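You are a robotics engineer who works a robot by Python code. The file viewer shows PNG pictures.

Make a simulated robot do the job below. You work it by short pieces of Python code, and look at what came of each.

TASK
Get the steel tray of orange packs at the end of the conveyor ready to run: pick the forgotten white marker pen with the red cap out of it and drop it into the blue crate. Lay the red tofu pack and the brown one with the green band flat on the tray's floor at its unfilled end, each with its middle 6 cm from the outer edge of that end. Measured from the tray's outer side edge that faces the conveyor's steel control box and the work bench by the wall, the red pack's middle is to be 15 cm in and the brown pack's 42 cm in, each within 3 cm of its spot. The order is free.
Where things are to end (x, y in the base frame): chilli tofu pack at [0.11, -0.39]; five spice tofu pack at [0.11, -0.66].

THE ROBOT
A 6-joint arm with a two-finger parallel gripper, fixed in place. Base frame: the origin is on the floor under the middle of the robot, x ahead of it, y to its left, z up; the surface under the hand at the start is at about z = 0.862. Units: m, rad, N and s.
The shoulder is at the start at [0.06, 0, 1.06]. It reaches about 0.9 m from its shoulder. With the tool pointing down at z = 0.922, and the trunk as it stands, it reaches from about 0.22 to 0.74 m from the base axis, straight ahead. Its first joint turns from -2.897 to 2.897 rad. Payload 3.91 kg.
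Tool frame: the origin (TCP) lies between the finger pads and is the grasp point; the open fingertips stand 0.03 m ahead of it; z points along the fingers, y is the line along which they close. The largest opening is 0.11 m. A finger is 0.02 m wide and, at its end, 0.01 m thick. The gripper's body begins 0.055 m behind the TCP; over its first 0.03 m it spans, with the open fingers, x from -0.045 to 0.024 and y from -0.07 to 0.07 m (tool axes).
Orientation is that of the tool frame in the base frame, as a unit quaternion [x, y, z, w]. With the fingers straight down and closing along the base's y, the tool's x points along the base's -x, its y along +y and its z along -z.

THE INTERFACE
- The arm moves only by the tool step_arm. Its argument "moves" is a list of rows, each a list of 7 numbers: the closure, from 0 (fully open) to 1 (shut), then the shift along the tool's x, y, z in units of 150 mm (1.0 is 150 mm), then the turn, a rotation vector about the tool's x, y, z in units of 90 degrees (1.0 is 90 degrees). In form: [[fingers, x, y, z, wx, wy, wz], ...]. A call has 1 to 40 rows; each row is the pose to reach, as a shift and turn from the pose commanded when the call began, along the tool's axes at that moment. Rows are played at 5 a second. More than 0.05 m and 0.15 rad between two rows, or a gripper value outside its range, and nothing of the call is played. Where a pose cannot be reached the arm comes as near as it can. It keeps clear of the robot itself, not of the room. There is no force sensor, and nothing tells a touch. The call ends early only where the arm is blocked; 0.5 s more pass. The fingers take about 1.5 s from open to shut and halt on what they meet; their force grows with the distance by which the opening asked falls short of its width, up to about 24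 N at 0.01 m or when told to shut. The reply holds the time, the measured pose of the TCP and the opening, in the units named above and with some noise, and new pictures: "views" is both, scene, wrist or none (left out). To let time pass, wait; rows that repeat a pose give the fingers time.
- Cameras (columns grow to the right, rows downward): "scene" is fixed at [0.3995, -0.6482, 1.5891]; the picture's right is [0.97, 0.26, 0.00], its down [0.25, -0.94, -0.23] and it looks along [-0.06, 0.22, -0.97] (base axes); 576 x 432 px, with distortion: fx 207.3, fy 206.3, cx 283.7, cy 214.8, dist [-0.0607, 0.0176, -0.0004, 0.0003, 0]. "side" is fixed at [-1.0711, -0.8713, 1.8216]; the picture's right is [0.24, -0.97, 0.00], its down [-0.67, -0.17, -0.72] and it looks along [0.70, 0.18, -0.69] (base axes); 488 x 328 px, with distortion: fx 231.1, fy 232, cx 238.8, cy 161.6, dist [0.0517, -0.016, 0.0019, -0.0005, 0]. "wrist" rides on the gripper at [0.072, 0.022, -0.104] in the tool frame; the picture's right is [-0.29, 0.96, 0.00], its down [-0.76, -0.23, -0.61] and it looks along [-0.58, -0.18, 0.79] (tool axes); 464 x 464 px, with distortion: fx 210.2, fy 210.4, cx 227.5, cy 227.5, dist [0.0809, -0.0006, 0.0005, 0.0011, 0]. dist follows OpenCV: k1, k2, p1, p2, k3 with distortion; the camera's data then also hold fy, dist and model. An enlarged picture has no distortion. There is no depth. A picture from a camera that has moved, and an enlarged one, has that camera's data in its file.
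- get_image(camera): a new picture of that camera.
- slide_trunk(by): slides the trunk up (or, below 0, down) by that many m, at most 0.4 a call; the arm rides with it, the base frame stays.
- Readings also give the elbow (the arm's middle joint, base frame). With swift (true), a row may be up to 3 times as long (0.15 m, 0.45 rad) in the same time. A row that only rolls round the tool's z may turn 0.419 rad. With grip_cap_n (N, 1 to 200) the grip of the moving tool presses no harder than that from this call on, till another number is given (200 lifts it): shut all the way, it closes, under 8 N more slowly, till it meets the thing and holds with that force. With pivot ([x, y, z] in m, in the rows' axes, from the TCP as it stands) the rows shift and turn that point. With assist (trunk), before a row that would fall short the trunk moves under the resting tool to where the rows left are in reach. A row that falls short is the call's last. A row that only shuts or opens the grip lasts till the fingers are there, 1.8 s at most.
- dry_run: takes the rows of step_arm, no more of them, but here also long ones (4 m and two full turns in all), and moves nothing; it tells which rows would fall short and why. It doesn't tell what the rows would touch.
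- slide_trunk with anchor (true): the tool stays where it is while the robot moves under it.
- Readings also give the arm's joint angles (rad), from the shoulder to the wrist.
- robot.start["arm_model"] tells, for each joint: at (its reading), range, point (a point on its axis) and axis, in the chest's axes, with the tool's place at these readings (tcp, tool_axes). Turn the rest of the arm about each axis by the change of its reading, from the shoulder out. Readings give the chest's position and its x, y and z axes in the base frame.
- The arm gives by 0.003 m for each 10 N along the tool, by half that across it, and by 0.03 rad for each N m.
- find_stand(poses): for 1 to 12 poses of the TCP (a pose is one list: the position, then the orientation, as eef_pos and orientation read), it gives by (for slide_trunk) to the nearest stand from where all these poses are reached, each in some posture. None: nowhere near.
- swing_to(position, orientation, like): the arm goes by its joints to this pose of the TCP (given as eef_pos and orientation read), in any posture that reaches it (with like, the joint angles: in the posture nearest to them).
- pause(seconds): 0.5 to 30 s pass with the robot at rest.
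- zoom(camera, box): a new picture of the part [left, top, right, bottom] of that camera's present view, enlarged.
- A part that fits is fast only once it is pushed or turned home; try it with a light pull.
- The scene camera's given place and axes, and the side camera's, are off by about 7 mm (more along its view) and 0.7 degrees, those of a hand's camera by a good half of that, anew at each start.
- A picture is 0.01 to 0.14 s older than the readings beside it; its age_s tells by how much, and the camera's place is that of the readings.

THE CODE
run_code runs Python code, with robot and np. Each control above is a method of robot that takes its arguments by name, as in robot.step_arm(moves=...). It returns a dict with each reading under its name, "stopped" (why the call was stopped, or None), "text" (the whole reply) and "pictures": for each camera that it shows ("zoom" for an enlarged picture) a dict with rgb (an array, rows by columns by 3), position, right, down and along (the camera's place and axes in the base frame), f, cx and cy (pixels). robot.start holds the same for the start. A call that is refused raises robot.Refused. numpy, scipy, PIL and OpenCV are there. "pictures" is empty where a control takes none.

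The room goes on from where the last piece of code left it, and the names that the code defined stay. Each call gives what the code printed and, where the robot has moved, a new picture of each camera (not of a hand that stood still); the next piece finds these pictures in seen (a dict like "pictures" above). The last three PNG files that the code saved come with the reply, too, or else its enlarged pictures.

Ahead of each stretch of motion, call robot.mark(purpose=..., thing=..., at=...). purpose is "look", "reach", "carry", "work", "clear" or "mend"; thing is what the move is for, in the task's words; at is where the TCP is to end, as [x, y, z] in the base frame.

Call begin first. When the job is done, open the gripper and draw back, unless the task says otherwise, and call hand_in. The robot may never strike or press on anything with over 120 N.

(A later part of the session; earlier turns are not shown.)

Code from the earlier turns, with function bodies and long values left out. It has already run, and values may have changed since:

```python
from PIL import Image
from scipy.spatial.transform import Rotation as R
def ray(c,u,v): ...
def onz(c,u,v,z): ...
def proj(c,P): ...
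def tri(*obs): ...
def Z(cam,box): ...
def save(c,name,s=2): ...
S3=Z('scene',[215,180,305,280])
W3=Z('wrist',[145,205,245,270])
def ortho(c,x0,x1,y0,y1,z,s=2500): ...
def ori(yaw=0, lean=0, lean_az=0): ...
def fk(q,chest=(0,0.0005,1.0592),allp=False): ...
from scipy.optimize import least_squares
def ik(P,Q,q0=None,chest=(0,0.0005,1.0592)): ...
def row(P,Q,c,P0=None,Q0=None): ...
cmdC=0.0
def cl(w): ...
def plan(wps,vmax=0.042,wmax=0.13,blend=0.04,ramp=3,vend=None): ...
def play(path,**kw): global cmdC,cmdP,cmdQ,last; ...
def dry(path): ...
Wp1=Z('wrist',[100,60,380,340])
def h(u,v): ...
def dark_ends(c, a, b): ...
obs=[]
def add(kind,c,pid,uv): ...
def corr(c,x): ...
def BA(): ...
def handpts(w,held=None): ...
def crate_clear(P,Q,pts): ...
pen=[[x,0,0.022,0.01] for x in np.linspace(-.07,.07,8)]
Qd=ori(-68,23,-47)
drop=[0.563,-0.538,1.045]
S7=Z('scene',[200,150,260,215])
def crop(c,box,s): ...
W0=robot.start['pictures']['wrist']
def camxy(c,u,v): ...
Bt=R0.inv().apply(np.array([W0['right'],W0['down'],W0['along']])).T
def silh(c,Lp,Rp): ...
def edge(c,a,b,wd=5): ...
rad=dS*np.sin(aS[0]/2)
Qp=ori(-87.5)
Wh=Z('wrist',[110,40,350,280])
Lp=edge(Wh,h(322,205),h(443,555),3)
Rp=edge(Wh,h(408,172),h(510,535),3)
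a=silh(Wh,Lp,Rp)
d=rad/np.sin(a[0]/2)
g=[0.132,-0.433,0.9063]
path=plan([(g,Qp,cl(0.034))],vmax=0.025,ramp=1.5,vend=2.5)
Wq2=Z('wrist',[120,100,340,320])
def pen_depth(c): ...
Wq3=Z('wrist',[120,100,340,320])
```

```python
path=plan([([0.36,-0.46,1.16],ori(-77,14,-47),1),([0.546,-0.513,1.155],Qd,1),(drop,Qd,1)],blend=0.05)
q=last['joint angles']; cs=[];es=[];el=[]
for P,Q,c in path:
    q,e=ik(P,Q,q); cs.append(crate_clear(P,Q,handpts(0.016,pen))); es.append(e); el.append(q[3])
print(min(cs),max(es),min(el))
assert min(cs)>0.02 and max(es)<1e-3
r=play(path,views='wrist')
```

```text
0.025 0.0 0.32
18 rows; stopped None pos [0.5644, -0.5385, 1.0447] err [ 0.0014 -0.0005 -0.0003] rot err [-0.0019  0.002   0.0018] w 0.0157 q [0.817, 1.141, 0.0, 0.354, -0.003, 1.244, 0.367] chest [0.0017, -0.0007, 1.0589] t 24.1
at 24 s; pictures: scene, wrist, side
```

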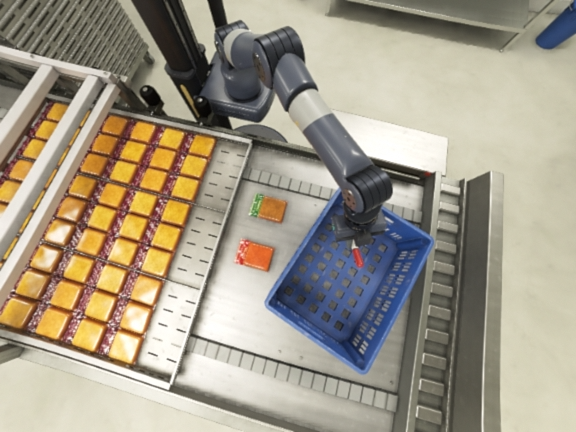

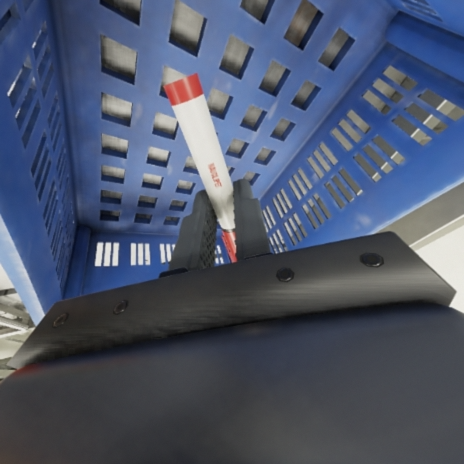

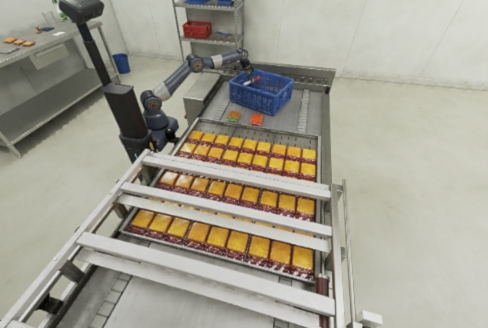

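```python
Qr=ori(0,12,0); hovr=[0.305,-0.642,0.965]
def check(path,held=None,w=None):
    q=last['joint angles']; cs=[];es=[];el=[]
    for P,Q,c in path:
        q,e=ik(P,Q,q); cs.append(crate_clear(P,Q,handpts(w or 0.11*(1-c),held))); es.append(e); el.append(q[3])
    print('clear',min(cs),'at',int(np.argmin(cs)),'ik err',max(es),'elbow',min(el),len(path)); return min(cs),max(es)
sv=cmdC; cmdC=cl(0.05)
p2=plan([([0.545,-0.513,1.135],Qd,cl(0.06)),([0.40,-0.53,1.135],ori(-35,17,-35),cl(0.10)),([0.295,-0.615,1.07],Qr,0),(hovr,Qr,0)],blend=0.05)
cmdC=sv
c_,e_=check(p2); assert c_>0.018 and e_<1e-3
robot.mark(purpose='clear',thing='white marker pen with the red cap',at=drop)
r=play([(np.array(drop),Qd,cl(0.05))],views='wrist'); save(r['pictures']['wrist'],'a.png',1)
assert r['gripper_width']>0.04
robot.mark(purpose='reach',thing='red tofu pack',at=[0.310,-0.642,0.896])
r=play(p2,views='both')
Wr=r['pictures']['wrist']; Wr1=Z('wrist',[60,0,400,340]); save(Wr1,'b.png'); Sx=Z('scene',[265,180,440,380]); save(Sx,'c.png')
```

```text
clear 0.031 at 0 ik err 0.0 elbow 0.316 18
1 rows; stopped None pos [0.563, -0.5377, 1.0444] err [ 0.      0.0003 -0.0006] rot err [0.0003 0.0053 0.0016] w 0.0497 q [0.819, 1.141, 0.0, 0.351, -0.003, 1.248, 0.367] chest [0.0017, -0.0008, 1.0589] t 24.9
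18 rows; stopped None pos [0.3053, -0.6424, 0.9631] err [ 0.0003 -0.0004 -0.0019] rot err [ 0.0042 -0.003  -0.0016] w 0.109 q [1.265, 1.258, 0.0, 0.326, 0.202, 1.494, -1.272] chest [0.0012, -0.0004, 1.0603] t 29.0
at 29 s; pictures: scene, wrist, side, a.png, b.png, c.png
```

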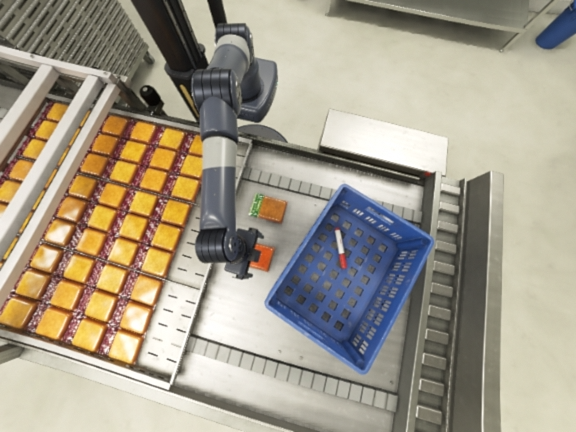

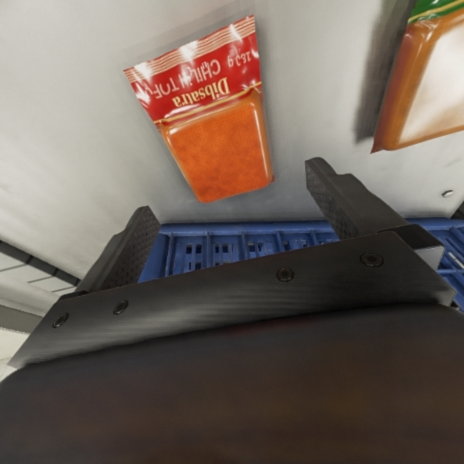

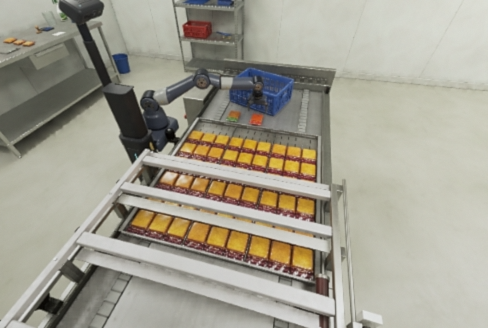

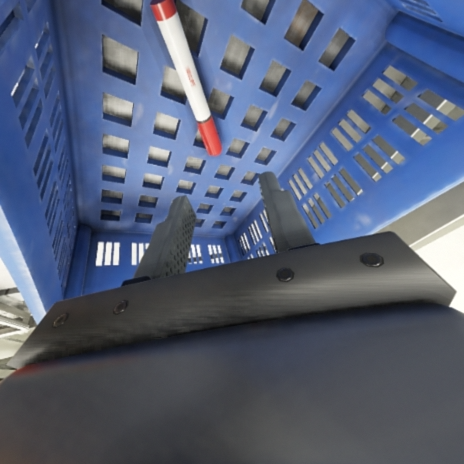

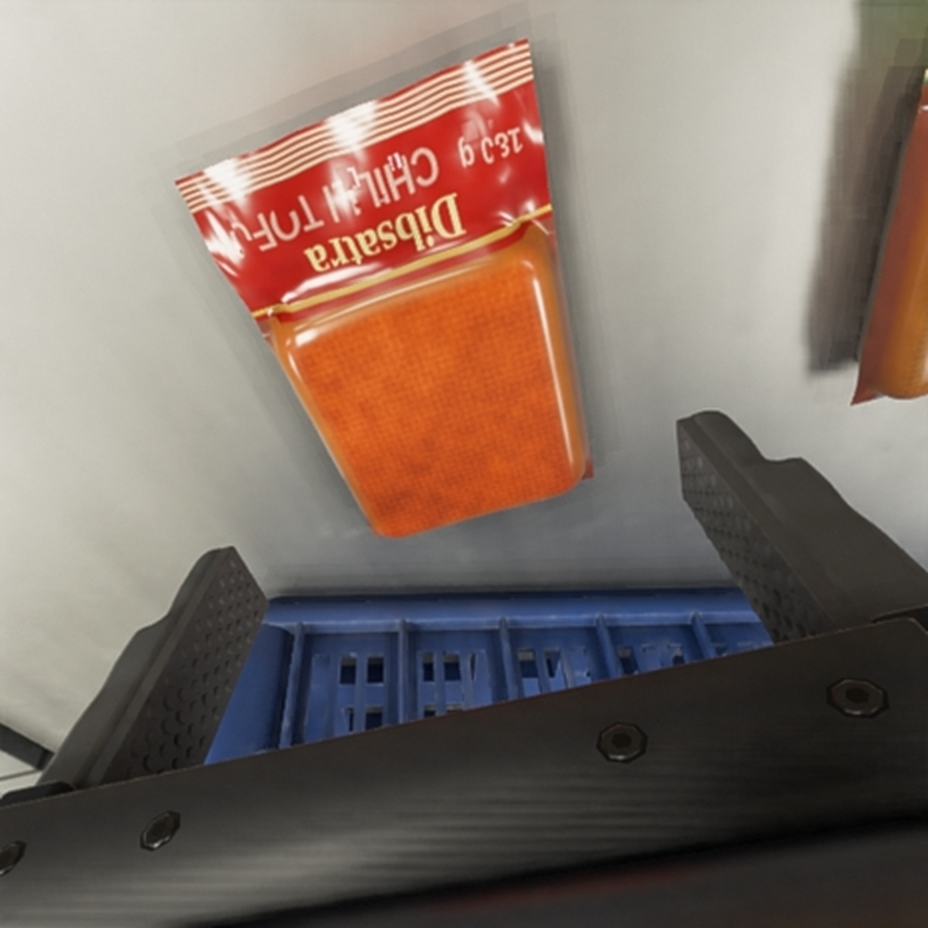

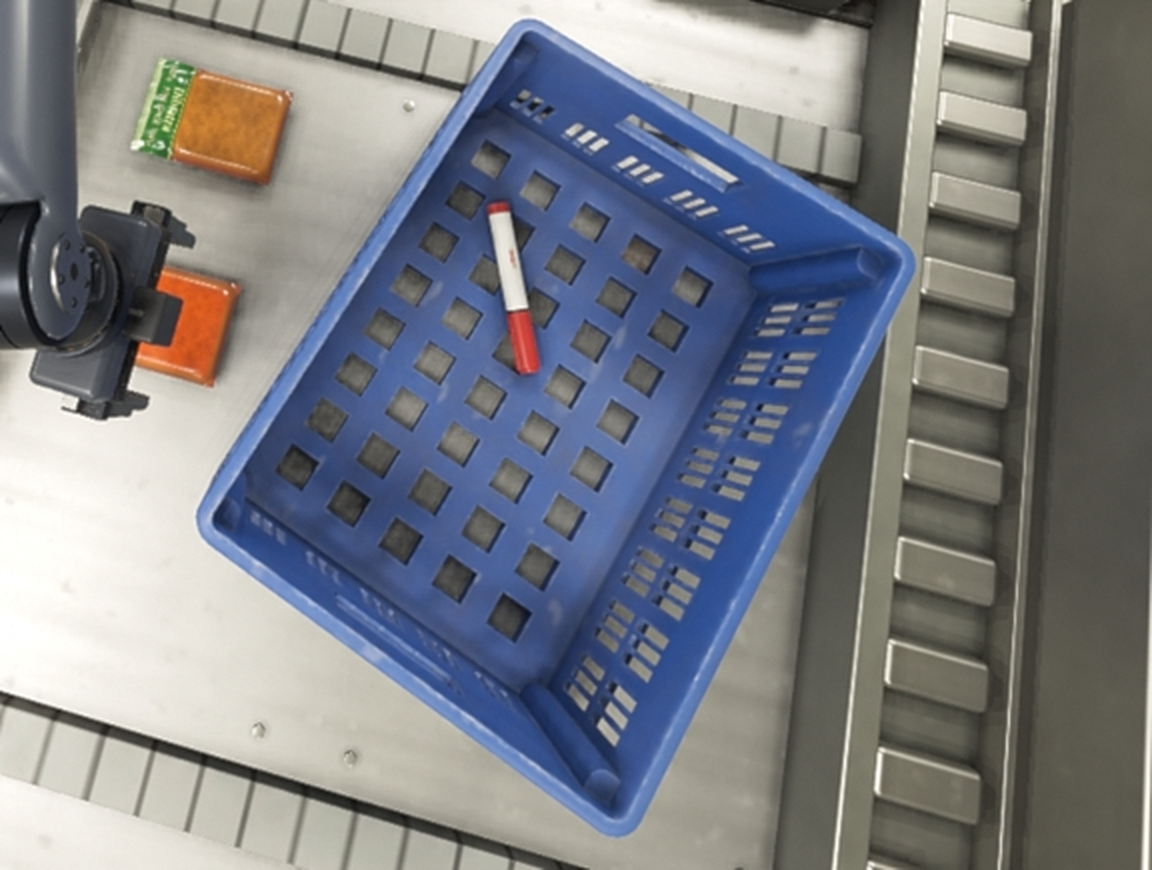

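```python
add('w',Wr1,'r1',h(528,39)); add('w',Wr1,'r2',h(175,181)); add('s',S3,'r2',(175,355)); add('w',Wr1,'r3',h(593,476)); add('s',S3,'r3',(355,293)); add('w',W3,'r3',(191,311))
add('w',Wr1,'g4',h(851,404)); add('s',S3,'g4',(383,188)); add('w',Wr,'screw',(448,194))
add('w',Wh,'L3',h(173.5,351)); add('w',Wh,'L4',h(256,536)); add('w',Wh,'R3e',h(535,246))
tipobs=[(W0,115+32.6-0.5,190+15.6-0.5,-1,0.1099),(W0,290+16.0-0.5,140+20.6-0.5,1,0.1099),(Wp1,*h(272,444),-1,0.0549),(Wp1,*h(544,367),1,0.0549),(Wr1,*h(233,546),-1,0.1095),(Wr1,*h(677,421),1,0.1095)]
tipfar=[(Wp1,*h(308,515),-1,0.0549),(Wr1,*h(270,603),-1,0.1095),(Wr1,*h(683,497),1,0.1095)]
tc=dict(position=np.array([0.072,0.022,-0.1038]),right=Bt[:,0],down=Bt[:,1],along=Bt[:,2])
def BA():
    ids=sorted({o[2] for o in obs}); P0=np.array([tri(*[(o[1],o[3],o[4]) for o in obs if o[2]==i])[0] for i in ids])
    cams=sorted({tuple(o[1]['position']) for o in obs if o[0]=='w'}); nc=len(cams)
    def f(x):
        X={'w':x[:6],'s':x[6:12]}; tx,ty=x[12:14]; dc=x[14:14+6*nc].reshape(-1,6); P=x[14+6*nc:].reshape(-1,3); r=[]
        for k,c,pid,u,v in obs:
            cc=corr(c,X[k]+(dc[cams.index(tuple(c['position']))] if k=='w' else 0)); p=P[ids.index(pid)]; dist=np.linalg.norm(p-cc['position'])
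            r+=list((proj(cc,p)-[u,v])/c['f']*dist/0.0005)
        for lst,sg in((tipobs,1),(tipfar,-1)):
            for c,u,v,s,w in lst:
                cc=corr({**c,**tc},X['w']); r+=list((proj(cc,[sg*tx,s*(w/2+ty),0.03])-[u,v])/c['f']*0.15/0.0006)
        return np.r_[r,x[:3]/0.003,x[3:6]/0.005,x[6:9]/0.006,x[9:12]/0.009,(dc/[.0007,.0007,.0007,.002,.002,.002]).ravel()]
    s=least_squares(f,np.r_[np.zeros(12),0.01,0.001,np.zeros(6*nc),P0.ravel()],x_scale=0.01); sd=np.sqrt(np.diag(np.linalg.inv(s.jac.T@s.jac))); o=14+6*nc
    print('wrist',s.x[:6].round(4),'scene',s.x[6:12].round(4),'tip',s.x[12:14].round(4),'rms',np.sqrt(np.mean(s.fun**2)).round(2))
    for j,i in enumerate(ids): print(i,s.x[o+3*j:o+3+3*j].round(4),sd[o+3*j:o+3+3*j].round(4))
    return s.x[:6],s.x[6:12]
XW,XS=BA()
cS3=corr(S3,XS); cW=corr(Wr1,XW)
print('top far edge',tri((cS3,336,345),(cW,*h(485,515))))
print('yellow line ends',tri((cS3,248,264),(cW,*h(551,208))),tri((cS3,217,368),(cW,*h(252,316))))
Image.fromarray(ortho(cW,0.21,0.39,-0.72,-0.57,0.878,5000)).save('a.png'); Image.fromarray(ortho(cS3,0.21,0.39,-0.72,-0.57,0.878,5000)).save('b.png')
c=corr(S7,XS)
for p in [h(730,232),h(575,684)]: print('rim inner',onz(c,*p,0.911).round(4))
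for p in [h(310,128),h(203,412),h(103,700),h(80,735)]: print('orange',onz(c,*p,0.887).round(4))
c=corr(Wh,XW)
for p in [h(582,10),h(640,480)]: print('rim inner',onz(c,*p,0.911).round(4))
print(tri((corr(S7,XS),*h(203,412)),(c,*h(105,603))),tri((corr(S7,XS),*h(205,400)),(c,*h(98,594))))
```

```text
wrist [ 0.0017 -0.0009  0.0017 -0.007  -0.0008  0.0029] scene [-0.0013 -0.0069  0.0081 -0.0049  0.0062  0.0044] tip [0.0097 0.001 ] rms 0.53
L1 [ 0.0795 -0.3012  0.8772] [0.0007 0.0008 0.0015]
L3 [ 0.0795 -0.3911  0.8772] [0.0006 0.0007 0.0013]
L4 [ 0.0793 -0.436   0.8773] [0.0006 0.0007 0.0013]
L5 [ 0.0793 -0.4816  0.8765] [0.0006 0.0009 0.0016]
L5a [ 0.0632 -0.4811  0.8768] [0.0006 0.0008 0.0013]
R3a [ 0.1261 -0.3914  0.876 ] [0.0006 0.0006 0.0016]
R3e [ 0.1588 -0.3911  0.8774] [0.0006 0.0007 0.0022]
R4a [ 0.1264 -0.4363  0.8762] [0.0006 0.0007 0.0015]
R4e [ 0.1588 -0.4357  0.8783] [0.0007 0.0009 0.002 ]
corner [ 0.1743 -0.2446  0.9099] [0.0008 0.0008 0.0016]
g1 [ 0.2408 -0.4299  0.8792] [0.0007 0.0007 0.0015]
g2 [ 0.24   -0.5134  0.8769] [0.0006 0.0007 0.0014]
g4 [ 0.3597 -0.5129  0.8742] [0.0009 0.0008 0.0016]
r1 [ 0.2389 -0.5995  0.8812] [0.0007 0.0007 0.0014]
r2 [ 0.2383 -0.6814  0.8817] [0.0008 0.0009 0.002 ]
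r3 [ 0.3596 -0.6001  0.8742] [0.0009 0.0008 0.0015]
screw [ 0.459  -0.4117  0.8645] [0.001  0.0009 0.0018]
top far edge (array([ 0.3567, -0.6414,  0.8837]), [0.001, 0.001])
yellow line ends (array([ 0.2718, -0.5997,  0.8758]), [0.0001, 0.0001]) (array([ 0.2717, -0.683 ,  0.8774]), [0.0007, 0.0007])
rim inner [ 0.171  -0.3587  0.911 ]
rim inner [ 0.1701 -0.4893  0.911 ]
orange [ 0.0402 -0.3485  0.887 ]
orange [ 0.0402 -0.4361  0.887 ]
orange [ 0.0423 -0.5201  0.887 ]
orange [ 0.0398 -0.5307  0.887 ]
rim inner [ 0.1699 -0.3578  0.911 ]
rim inner [ 0.1694 -0.43    0.911 ]
(array([ 0.0426, -0.4374,  0.8911]), [0.0003, 0.0003]) (array([ 0.0426, -0.4343,  0.8921]), [0.0005, 0.0005])
at 29 s; pictures: a.png, b.png
```

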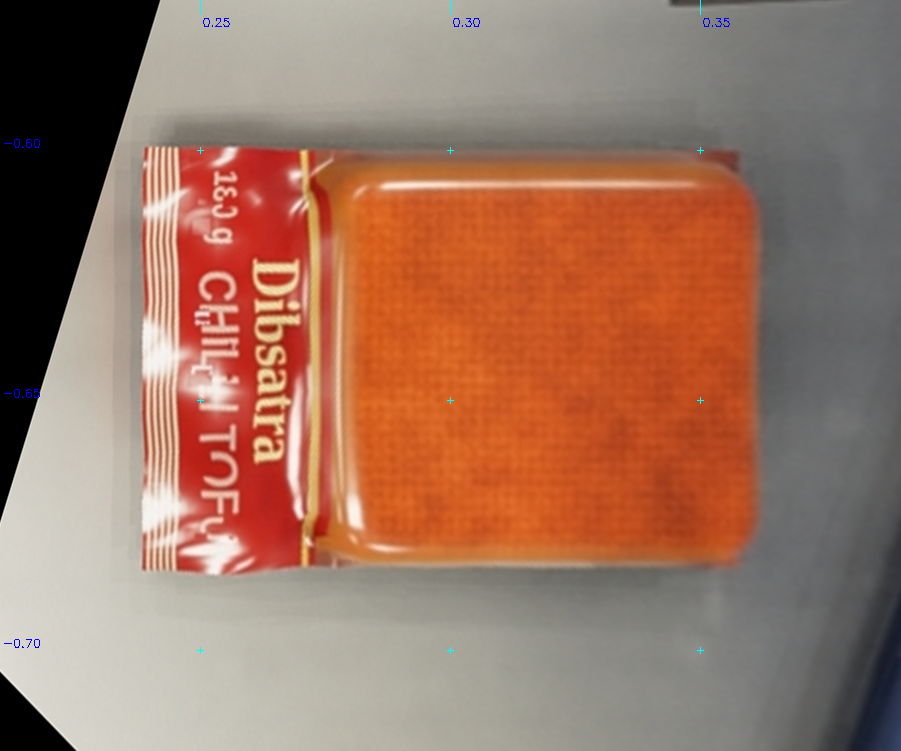

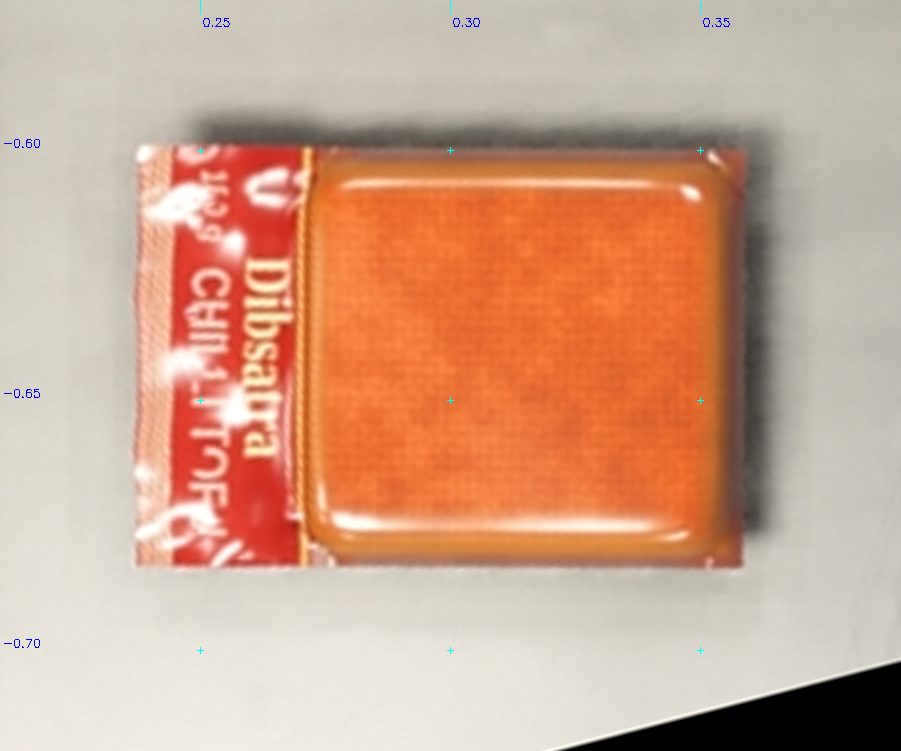

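```python
gr=np.array([0.311,-0.641,0.8965])
robot.mark(purpose='reach',thing='red tofu pack',at=gr.tolist())
path=plan([(gr,Qr,0)],vmax=0.028,ramp=1.5,vend=2.5)
path.append((gr,Qr,1.0))
check(path,w=0.11)
r=play(path,views='wrist')
Wg=r['pictures']['wrist']; save(Wg,'a.png'); Sg=Z('scene',[220,220,300,290]); Dg=Z('side',[230,85,290,135])
```

```text
clear 0.045 at 3 ik err 0.0 elbow 0.327 6
6 rows; stopped None pos [0.3111, -0.6413, 0.8952] err [ 0.0001 -0.0003 -0.0013] rot err [ 0.0042 -0.005  -0.0016] w 0.0604 q [1.257, 1.326, 0.0, 0.394, 0.208, 1.361, -1.293] chest [0.0012, -0.0003, 1.0604] t 32.0
at 32 s; pictures: scene, wrist, side, a.png
```

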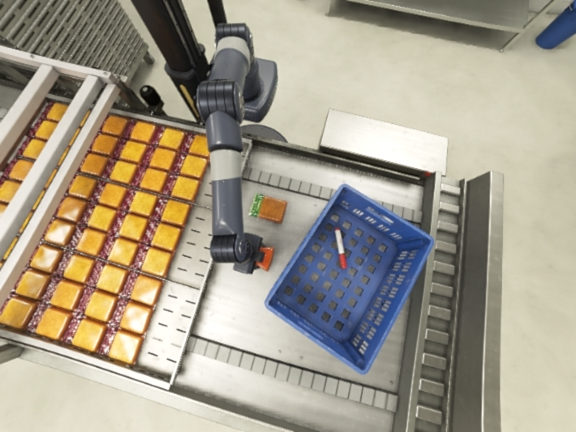

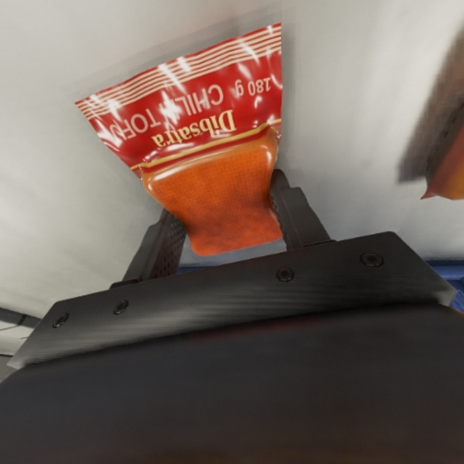

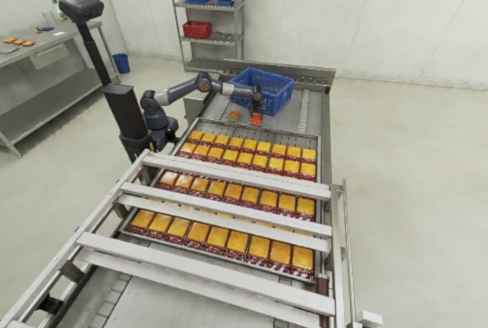

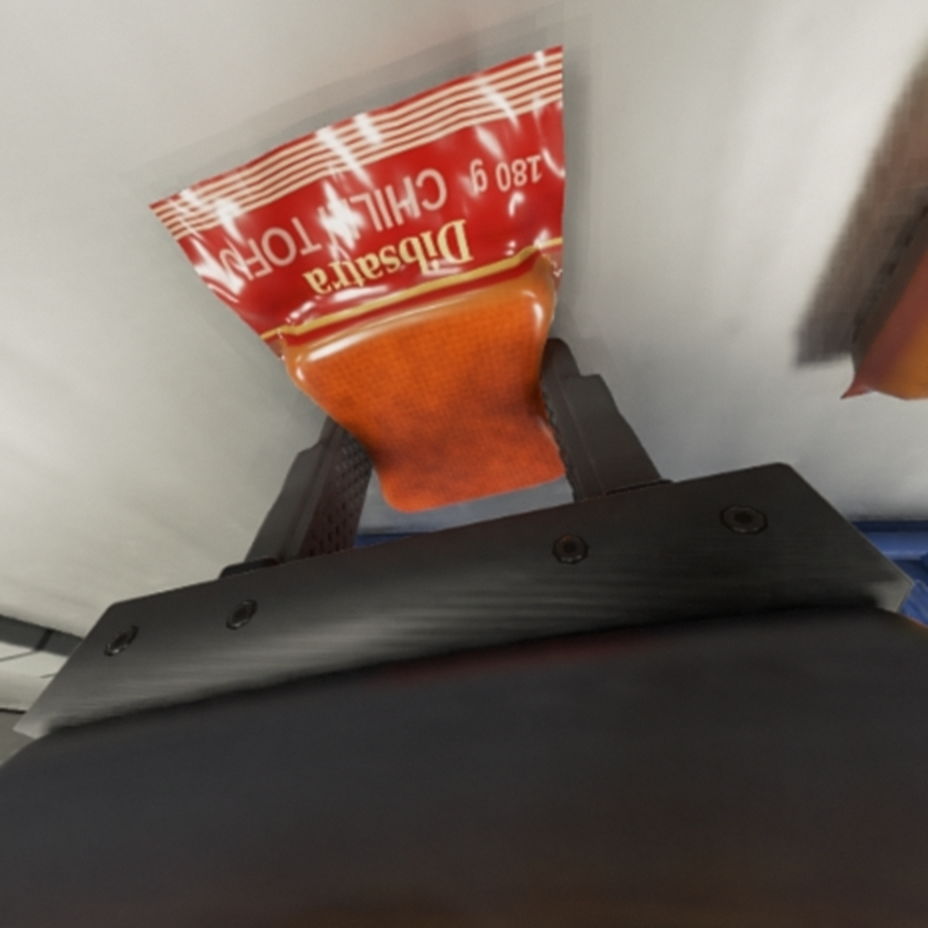

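```python
robot.mark(purpose='mend',thing='red tofu pack',at=gr.tolist())
r=play([(gr,Qr,1.0)],views='wrist',grip_cap_n=9)
Wg=r['pictures']['wrist']; Sg=Z('scene',[220,220,300,290]); Dg=Z('side',[230,85,290,135]); save(Wg,'a.png'); save(Sg,'b.png'); save(Dg,'c.png')
```

```text
1 rows; stopped None pos [0.311, -0.6419, 0.8959] err [ 0.     -0.0009 -0.0006] rot err [ 0.0042  0.0012 -0.0016] w 0.069 q [1.255, 1.33, 0.0, 0.386, 0.202, 1.365, -1.29] chest [0.0012, -0.0003, 1.0603] t 33.2
at 33 s; pictures: scene, wrist, side, a.png, b.png, c.png
```

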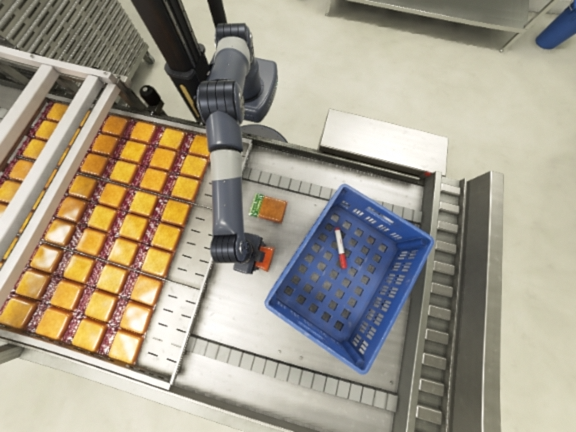

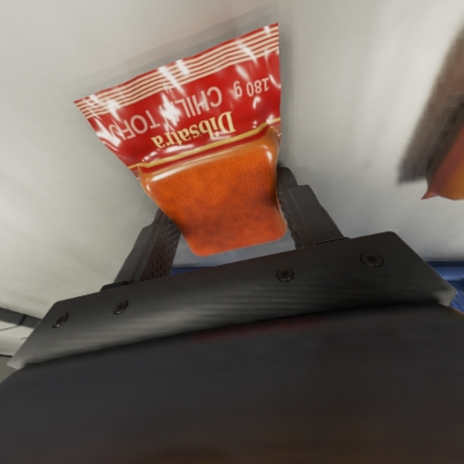

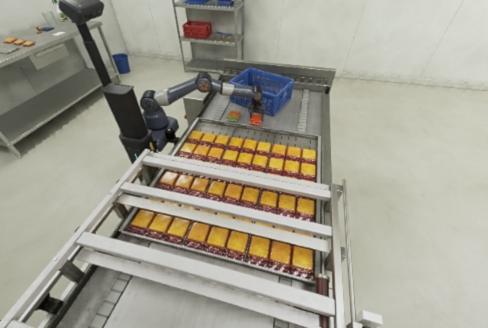

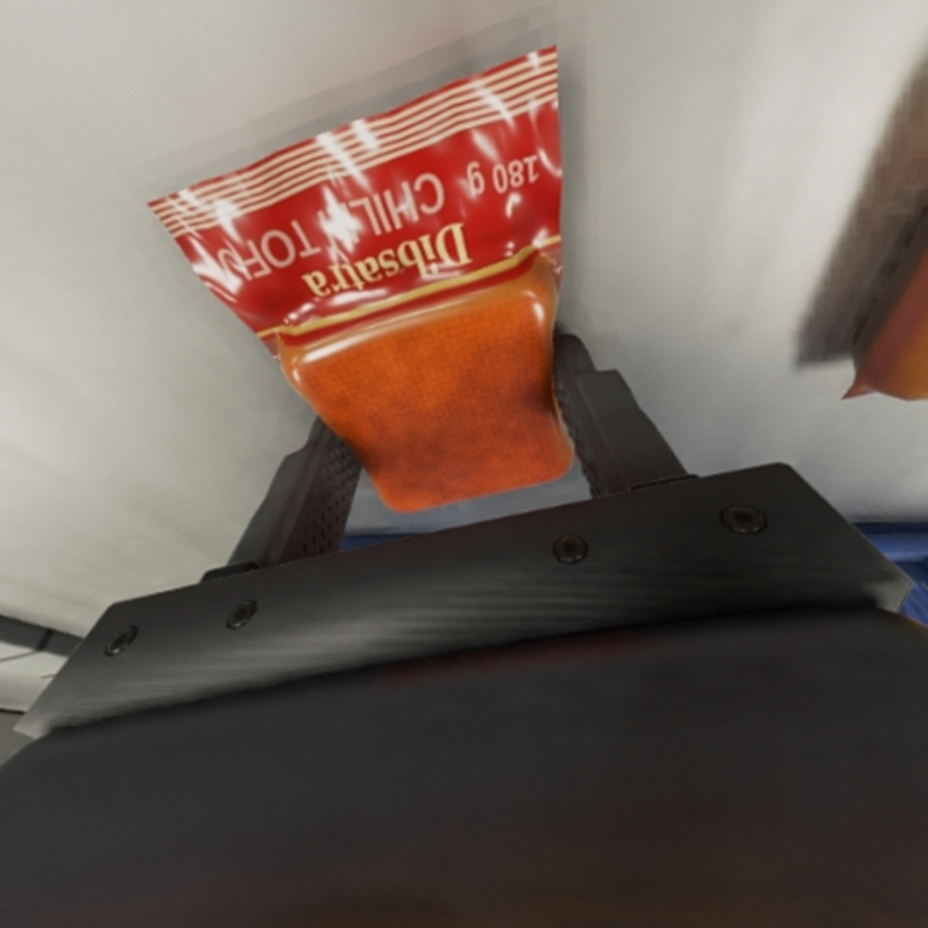

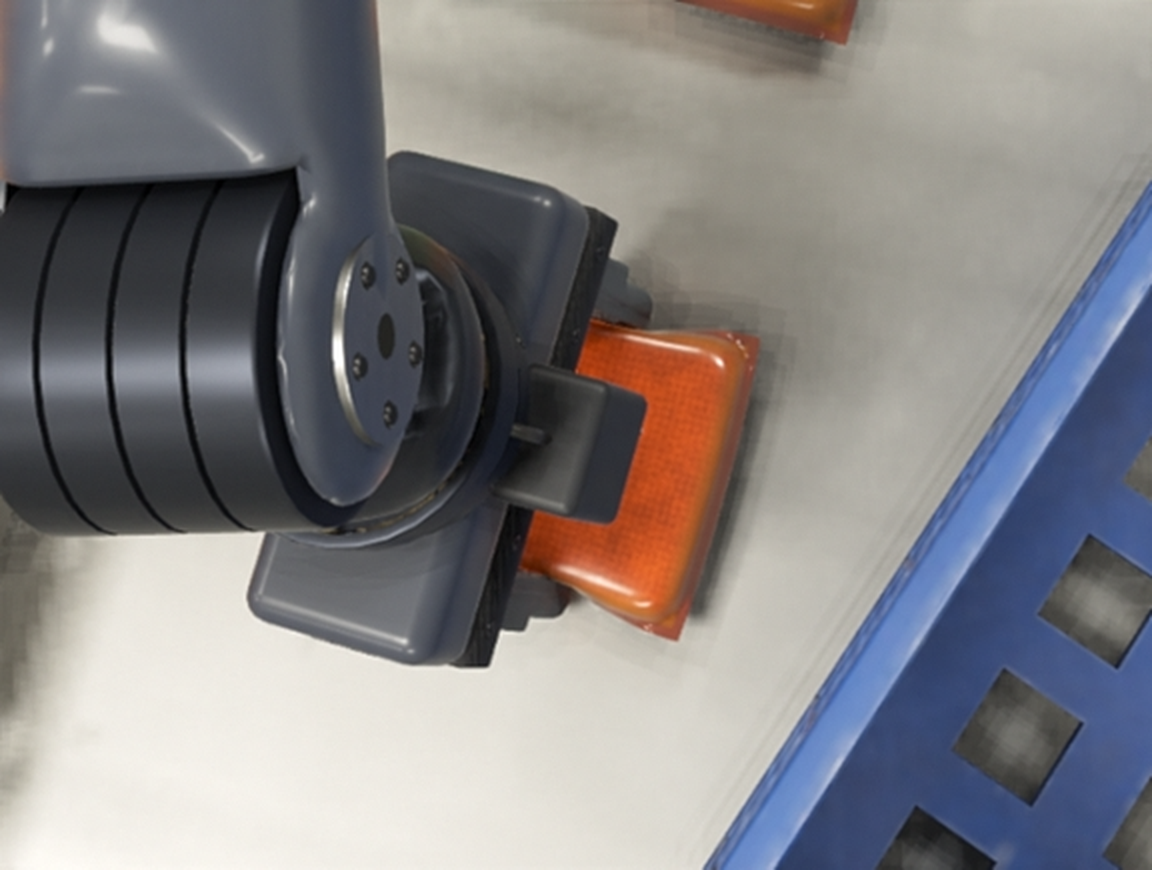

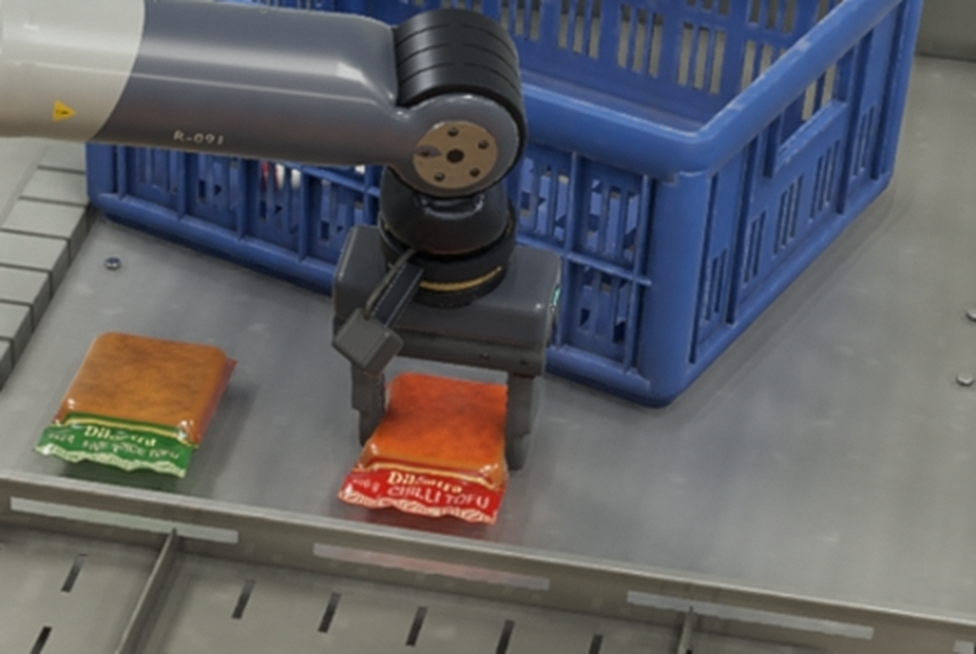

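```python
c=corr(Sg,XS); print('end corners',onz(c,*h(759,335),0.8745).round(4),onz(c,*h(679,640),0.8745).round(4))
c=corr(Wg,XW); print('band corners',onz(c,*h(556,45),0.8812).round(4),onz(c,*h(148,203),0.8815).round(4))
Wg_pose=(np.array(r['eef_pos']),R.from_quat(r['orientation']))
sp1=np.array([0.118,-0.392,0.9115])
path=plan([([0.305,-0.635,0.985],Qr,1),([0.125,-0.402,0.99],Qr,1),([0.118,-0.392,0.955],Qr,1)],vmax=0.038,blend=0.045)
check(path,w=0.07)
for P,Q,c_ in path: print(P.round(3),end=' ')
robot.mark(purpose='carry',thing='red tofu pack',at=sp1.tolist())
r=play(path,views='wrist')
Wk=r['pictures']['wrist']; Sk=Z('scene',[175,135,265,215]); Dk=Z('side',[190,95,255,150]); save(Wk,'a.png'); save(Sk,'b.png'); save(Dk,'c.png')
```

```text
end corners [ 0.357  -0.5989  0.8745] [ 0.3575 -0.6831  0.8745]
band corners [ 0.2378 -0.6001  0.8812] [ 0.2366 -0.6814  0.8815]
clear 0.045 at 0 ik err 0.0 elbow 0.385 15
[ 0.311 -0.641  0.902] [ 0.309 -0.639  0.92 ] [ 0.307 -0.637  0.948] [ 0.299 -0.628  0.973] [ 0.284 -0.608  0.985] [ 0.263 -0.581  0.986] [ 0.242 -0.553  0.987] [ 0.22  -0.525  0.987] [ 0.199 -0.497  0.988] [ 0.177 -0.47   0.989] [ 0.156 -0.442  0.989] [ 0.135 -0.414  0.99 ] [ 0.123 -0.398  0.977] [ 0.119 -0.394  0.961] [ 0.118 -0.392  0.955] 15 rows; stopped None pos [0.1198, -0.3921, 0.9526] err [ 0.0018 -0.0001 -0.0024] rot err [ 0.0042  0.0012 -0.0016] w 0.0693 q [1.529, 0.515, 0.0, 1.749, 0.269, 0.89, -1.696] chest [0.0005, -0.0004, 1.0596] t 37.2
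at 37 s; pictures: scene, wrist, side, a.png, b.png, c.png
```

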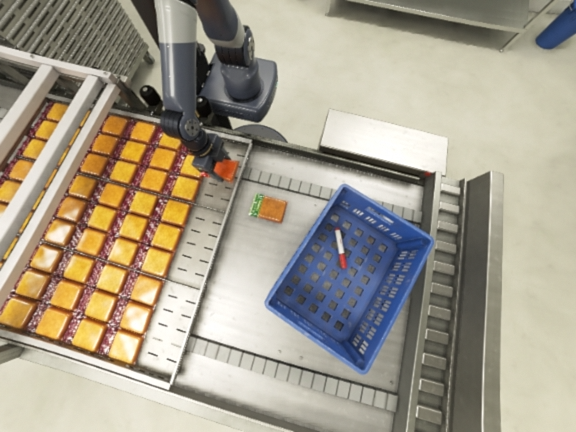

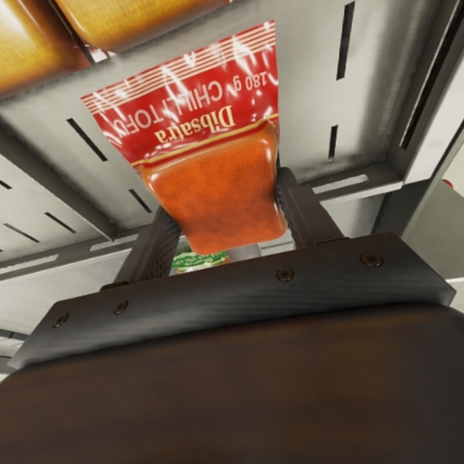

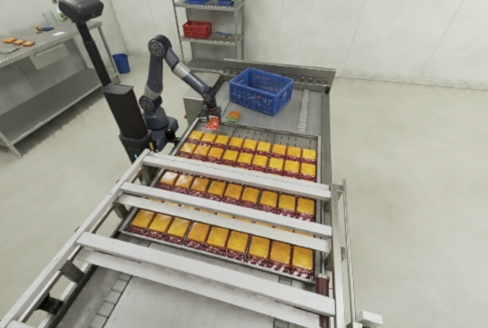

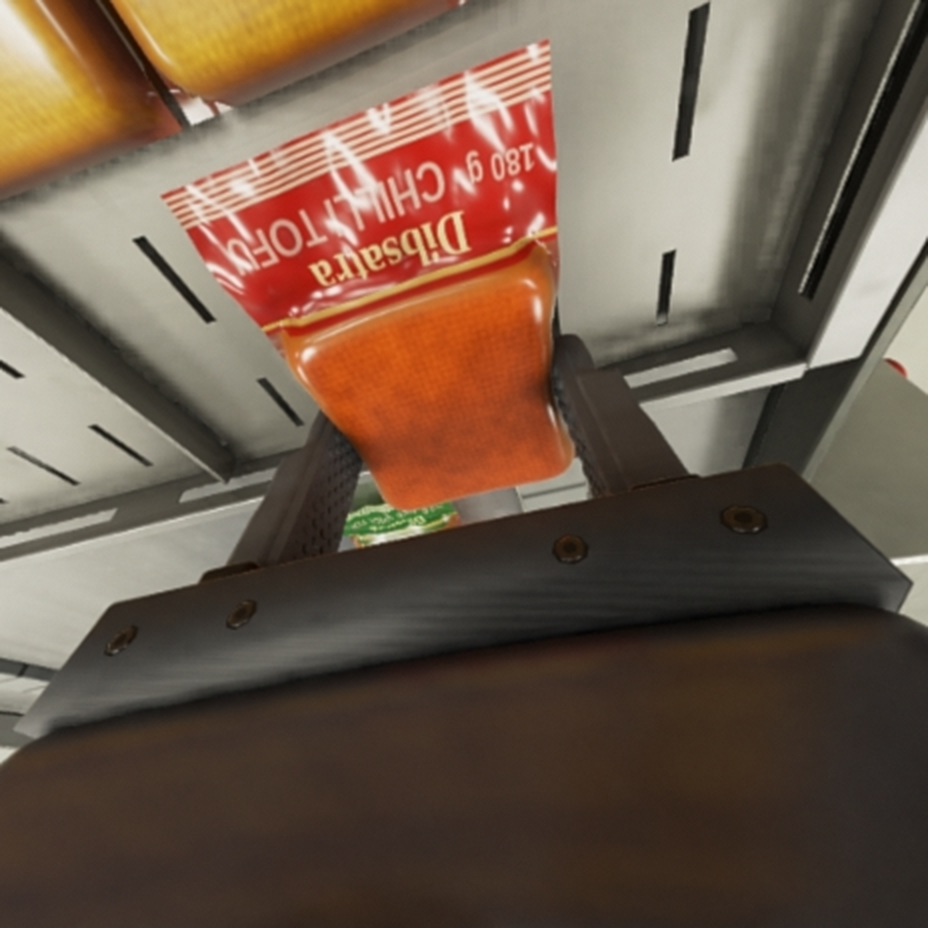

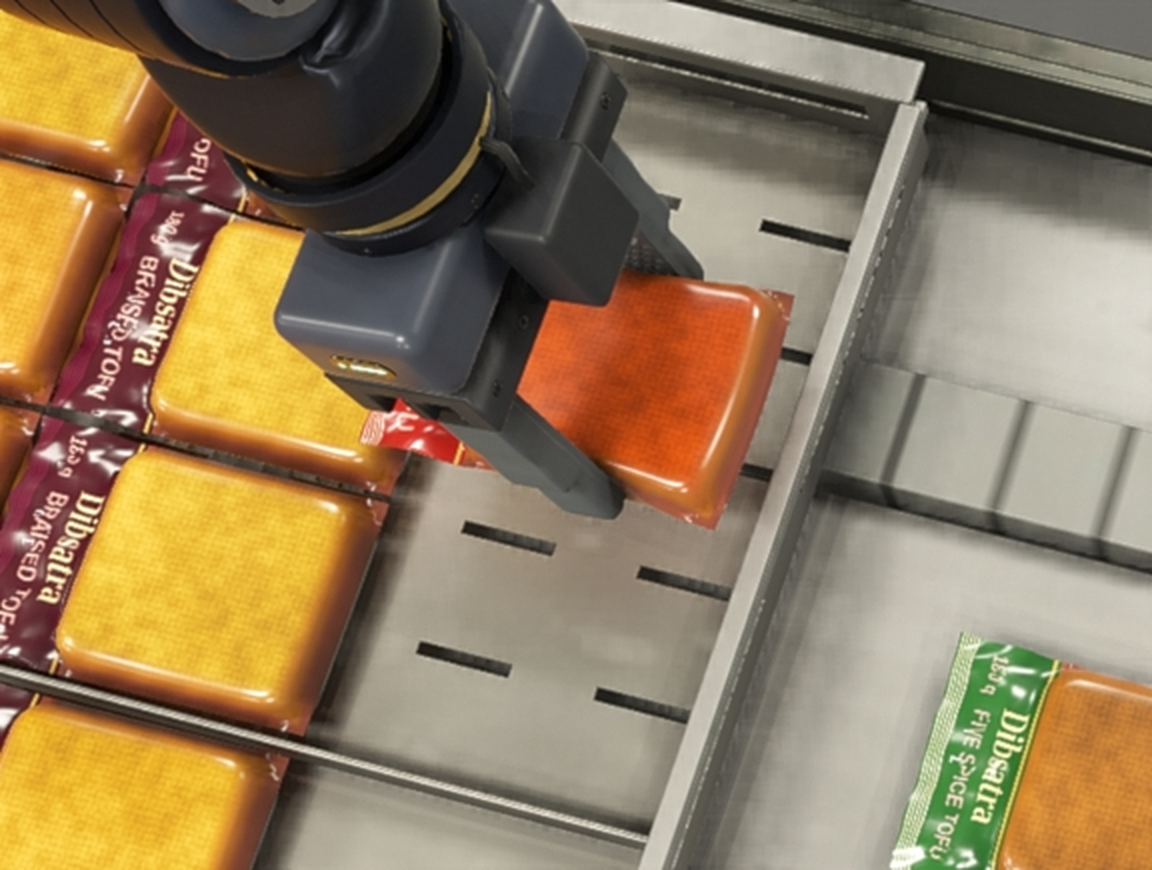

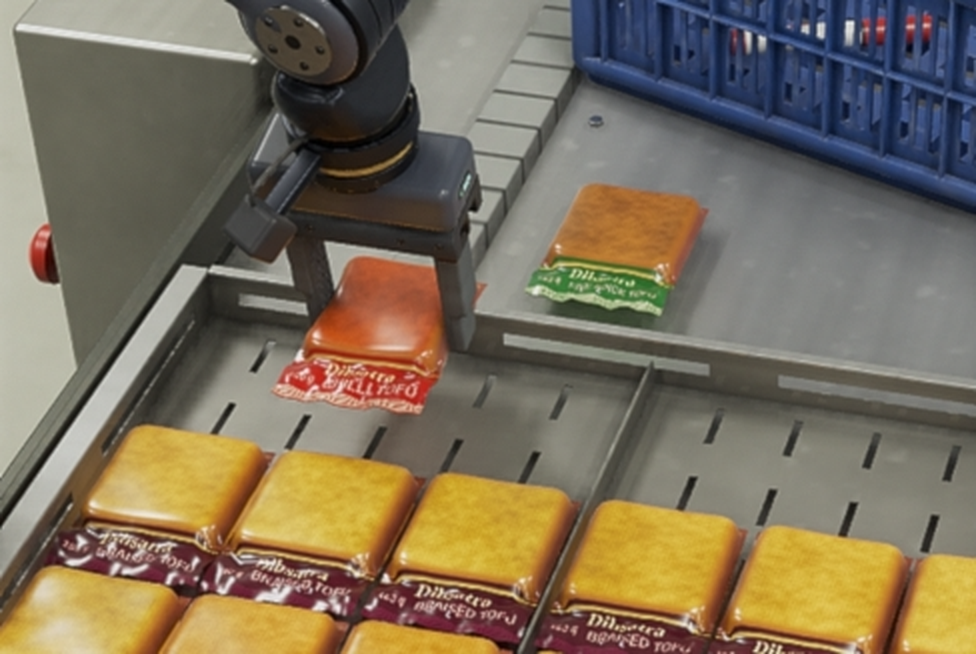

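```python
cs_=corr(Sk,XS); cw=corr(Wk,XW)
print('band corner',tri((cs_,*h(361,442)),(cw,*h(160,195))))
for zz in (0.933,0.935): print(zz,'band',onz(cw,*h(160,195),zz).round(4),onz(cw,*h(549,40),zz).round(4))
for zz in (0.927,0.931): print(zz,'end',onz(cs_,*h(794,295),zz).round(4),onz(cs_,*h(715,529),zz).round(4))
print('rim inner',onz(cs_,*h(839,290),0.910).round(4),onz(cs_,*h(755,530),0.910).round(4))
print('orange',onz(cw,*h(186,130),0.8915).round(4),onz(cw,*h(464,3),0.8915).round(4),onz(cs_,*h(388,505),0.8915).round(4))
print('slots',onz(cw,*h(700,5),0.877).round(4),onz(cw,*h(680,158),0.877).round(4),onz(cw,*h(138,237),0.877).round(4),onz(cw,*h(211,321),0.877).round(4))
print('wall foot',onz(cw,*h(770,322),0.877).round(4),onz(cw,*h(640,360),0.877).round(4),onz(cw,*h(190,478),0.877).round(4))
print('rim in wrist',onz(cw,*h(804,364),0.910).round(4),onz(cw,*h(642,402),0.910).round(4))
```

```text
band corner (array([ 0.0468, -0.4325,  0.9308]), [0.0005, 0.0005])
0.933 band [ 0.046  -0.4316  0.933 ] [ 0.0468 -0.3504  0.933 ]
0.935 band [ 0.0457 -0.4304  0.935 ] [ 0.0465 -0.3507  0.935 ]
0.927 end [ 0.1639 -0.3464  0.927 ] [ 0.164  -0.4304  0.927 ]
0.931 end [ 0.1653 -0.3482  0.931 ] [ 0.1654 -0.4317  0.931 ]
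rim inner [ 0.1719 -0.3332  0.91  ] [ 0.1707 -0.422   0.91  ]
orange [ 0.0429 -0.438   0.8915] [ 0.0423 -0.3613  0.8915] [ 0.0428 -0.4389  0.8915]
slots [ 0.0634 -0.3028  0.877 ] [ 0.0963 -0.3028  0.877 ] [ 0.0634 -0.4814  0.877 ] [ 0.0958 -0.4816  0.877 ]
wall foot [ 0.1748 -0.2581  0.877 ] [ 0.176  -0.3109  0.877 ] [ 0.1748 -0.5609  0.877 ]
rim in wrist [ 0.1703 -0.2637  0.91  ] [ 0.1689 -0.3211  0.91  ]
at 37 s; pictures: none, as the robot has not moved
```

```python
sp1=np.array([0.1185,-0.3925,0.9118])
r=play(plan([(sp1,Qr,1)],vmax=0.018,ramp=1.5,vend=2),views='wrist')
Wk=r['pictures']['wrist']; Sk=Z('scene',[175,135,265,215]); Dk=Z('side',[190,95,255,150]); save(Wk,'a.png'); save(Sk,'b.png'); save(Dk,'c.png')
```

```text
5 rows; stopped None pos [0.1198, -0.3939, 0.9123] err [ 0.0013 -0.0014  0.0005] rot err [ 0.0042  0.0012 -0.0016] w 0.0693 q [1.527, 0.606, 0.0, 1.77, 0.297, 0.78, -1.738] chest [0.0005, -0.0004, 1.0597] t 38.5
at 38 s; pictures: scene, wrist, side, a.png, b.png, c.png
```

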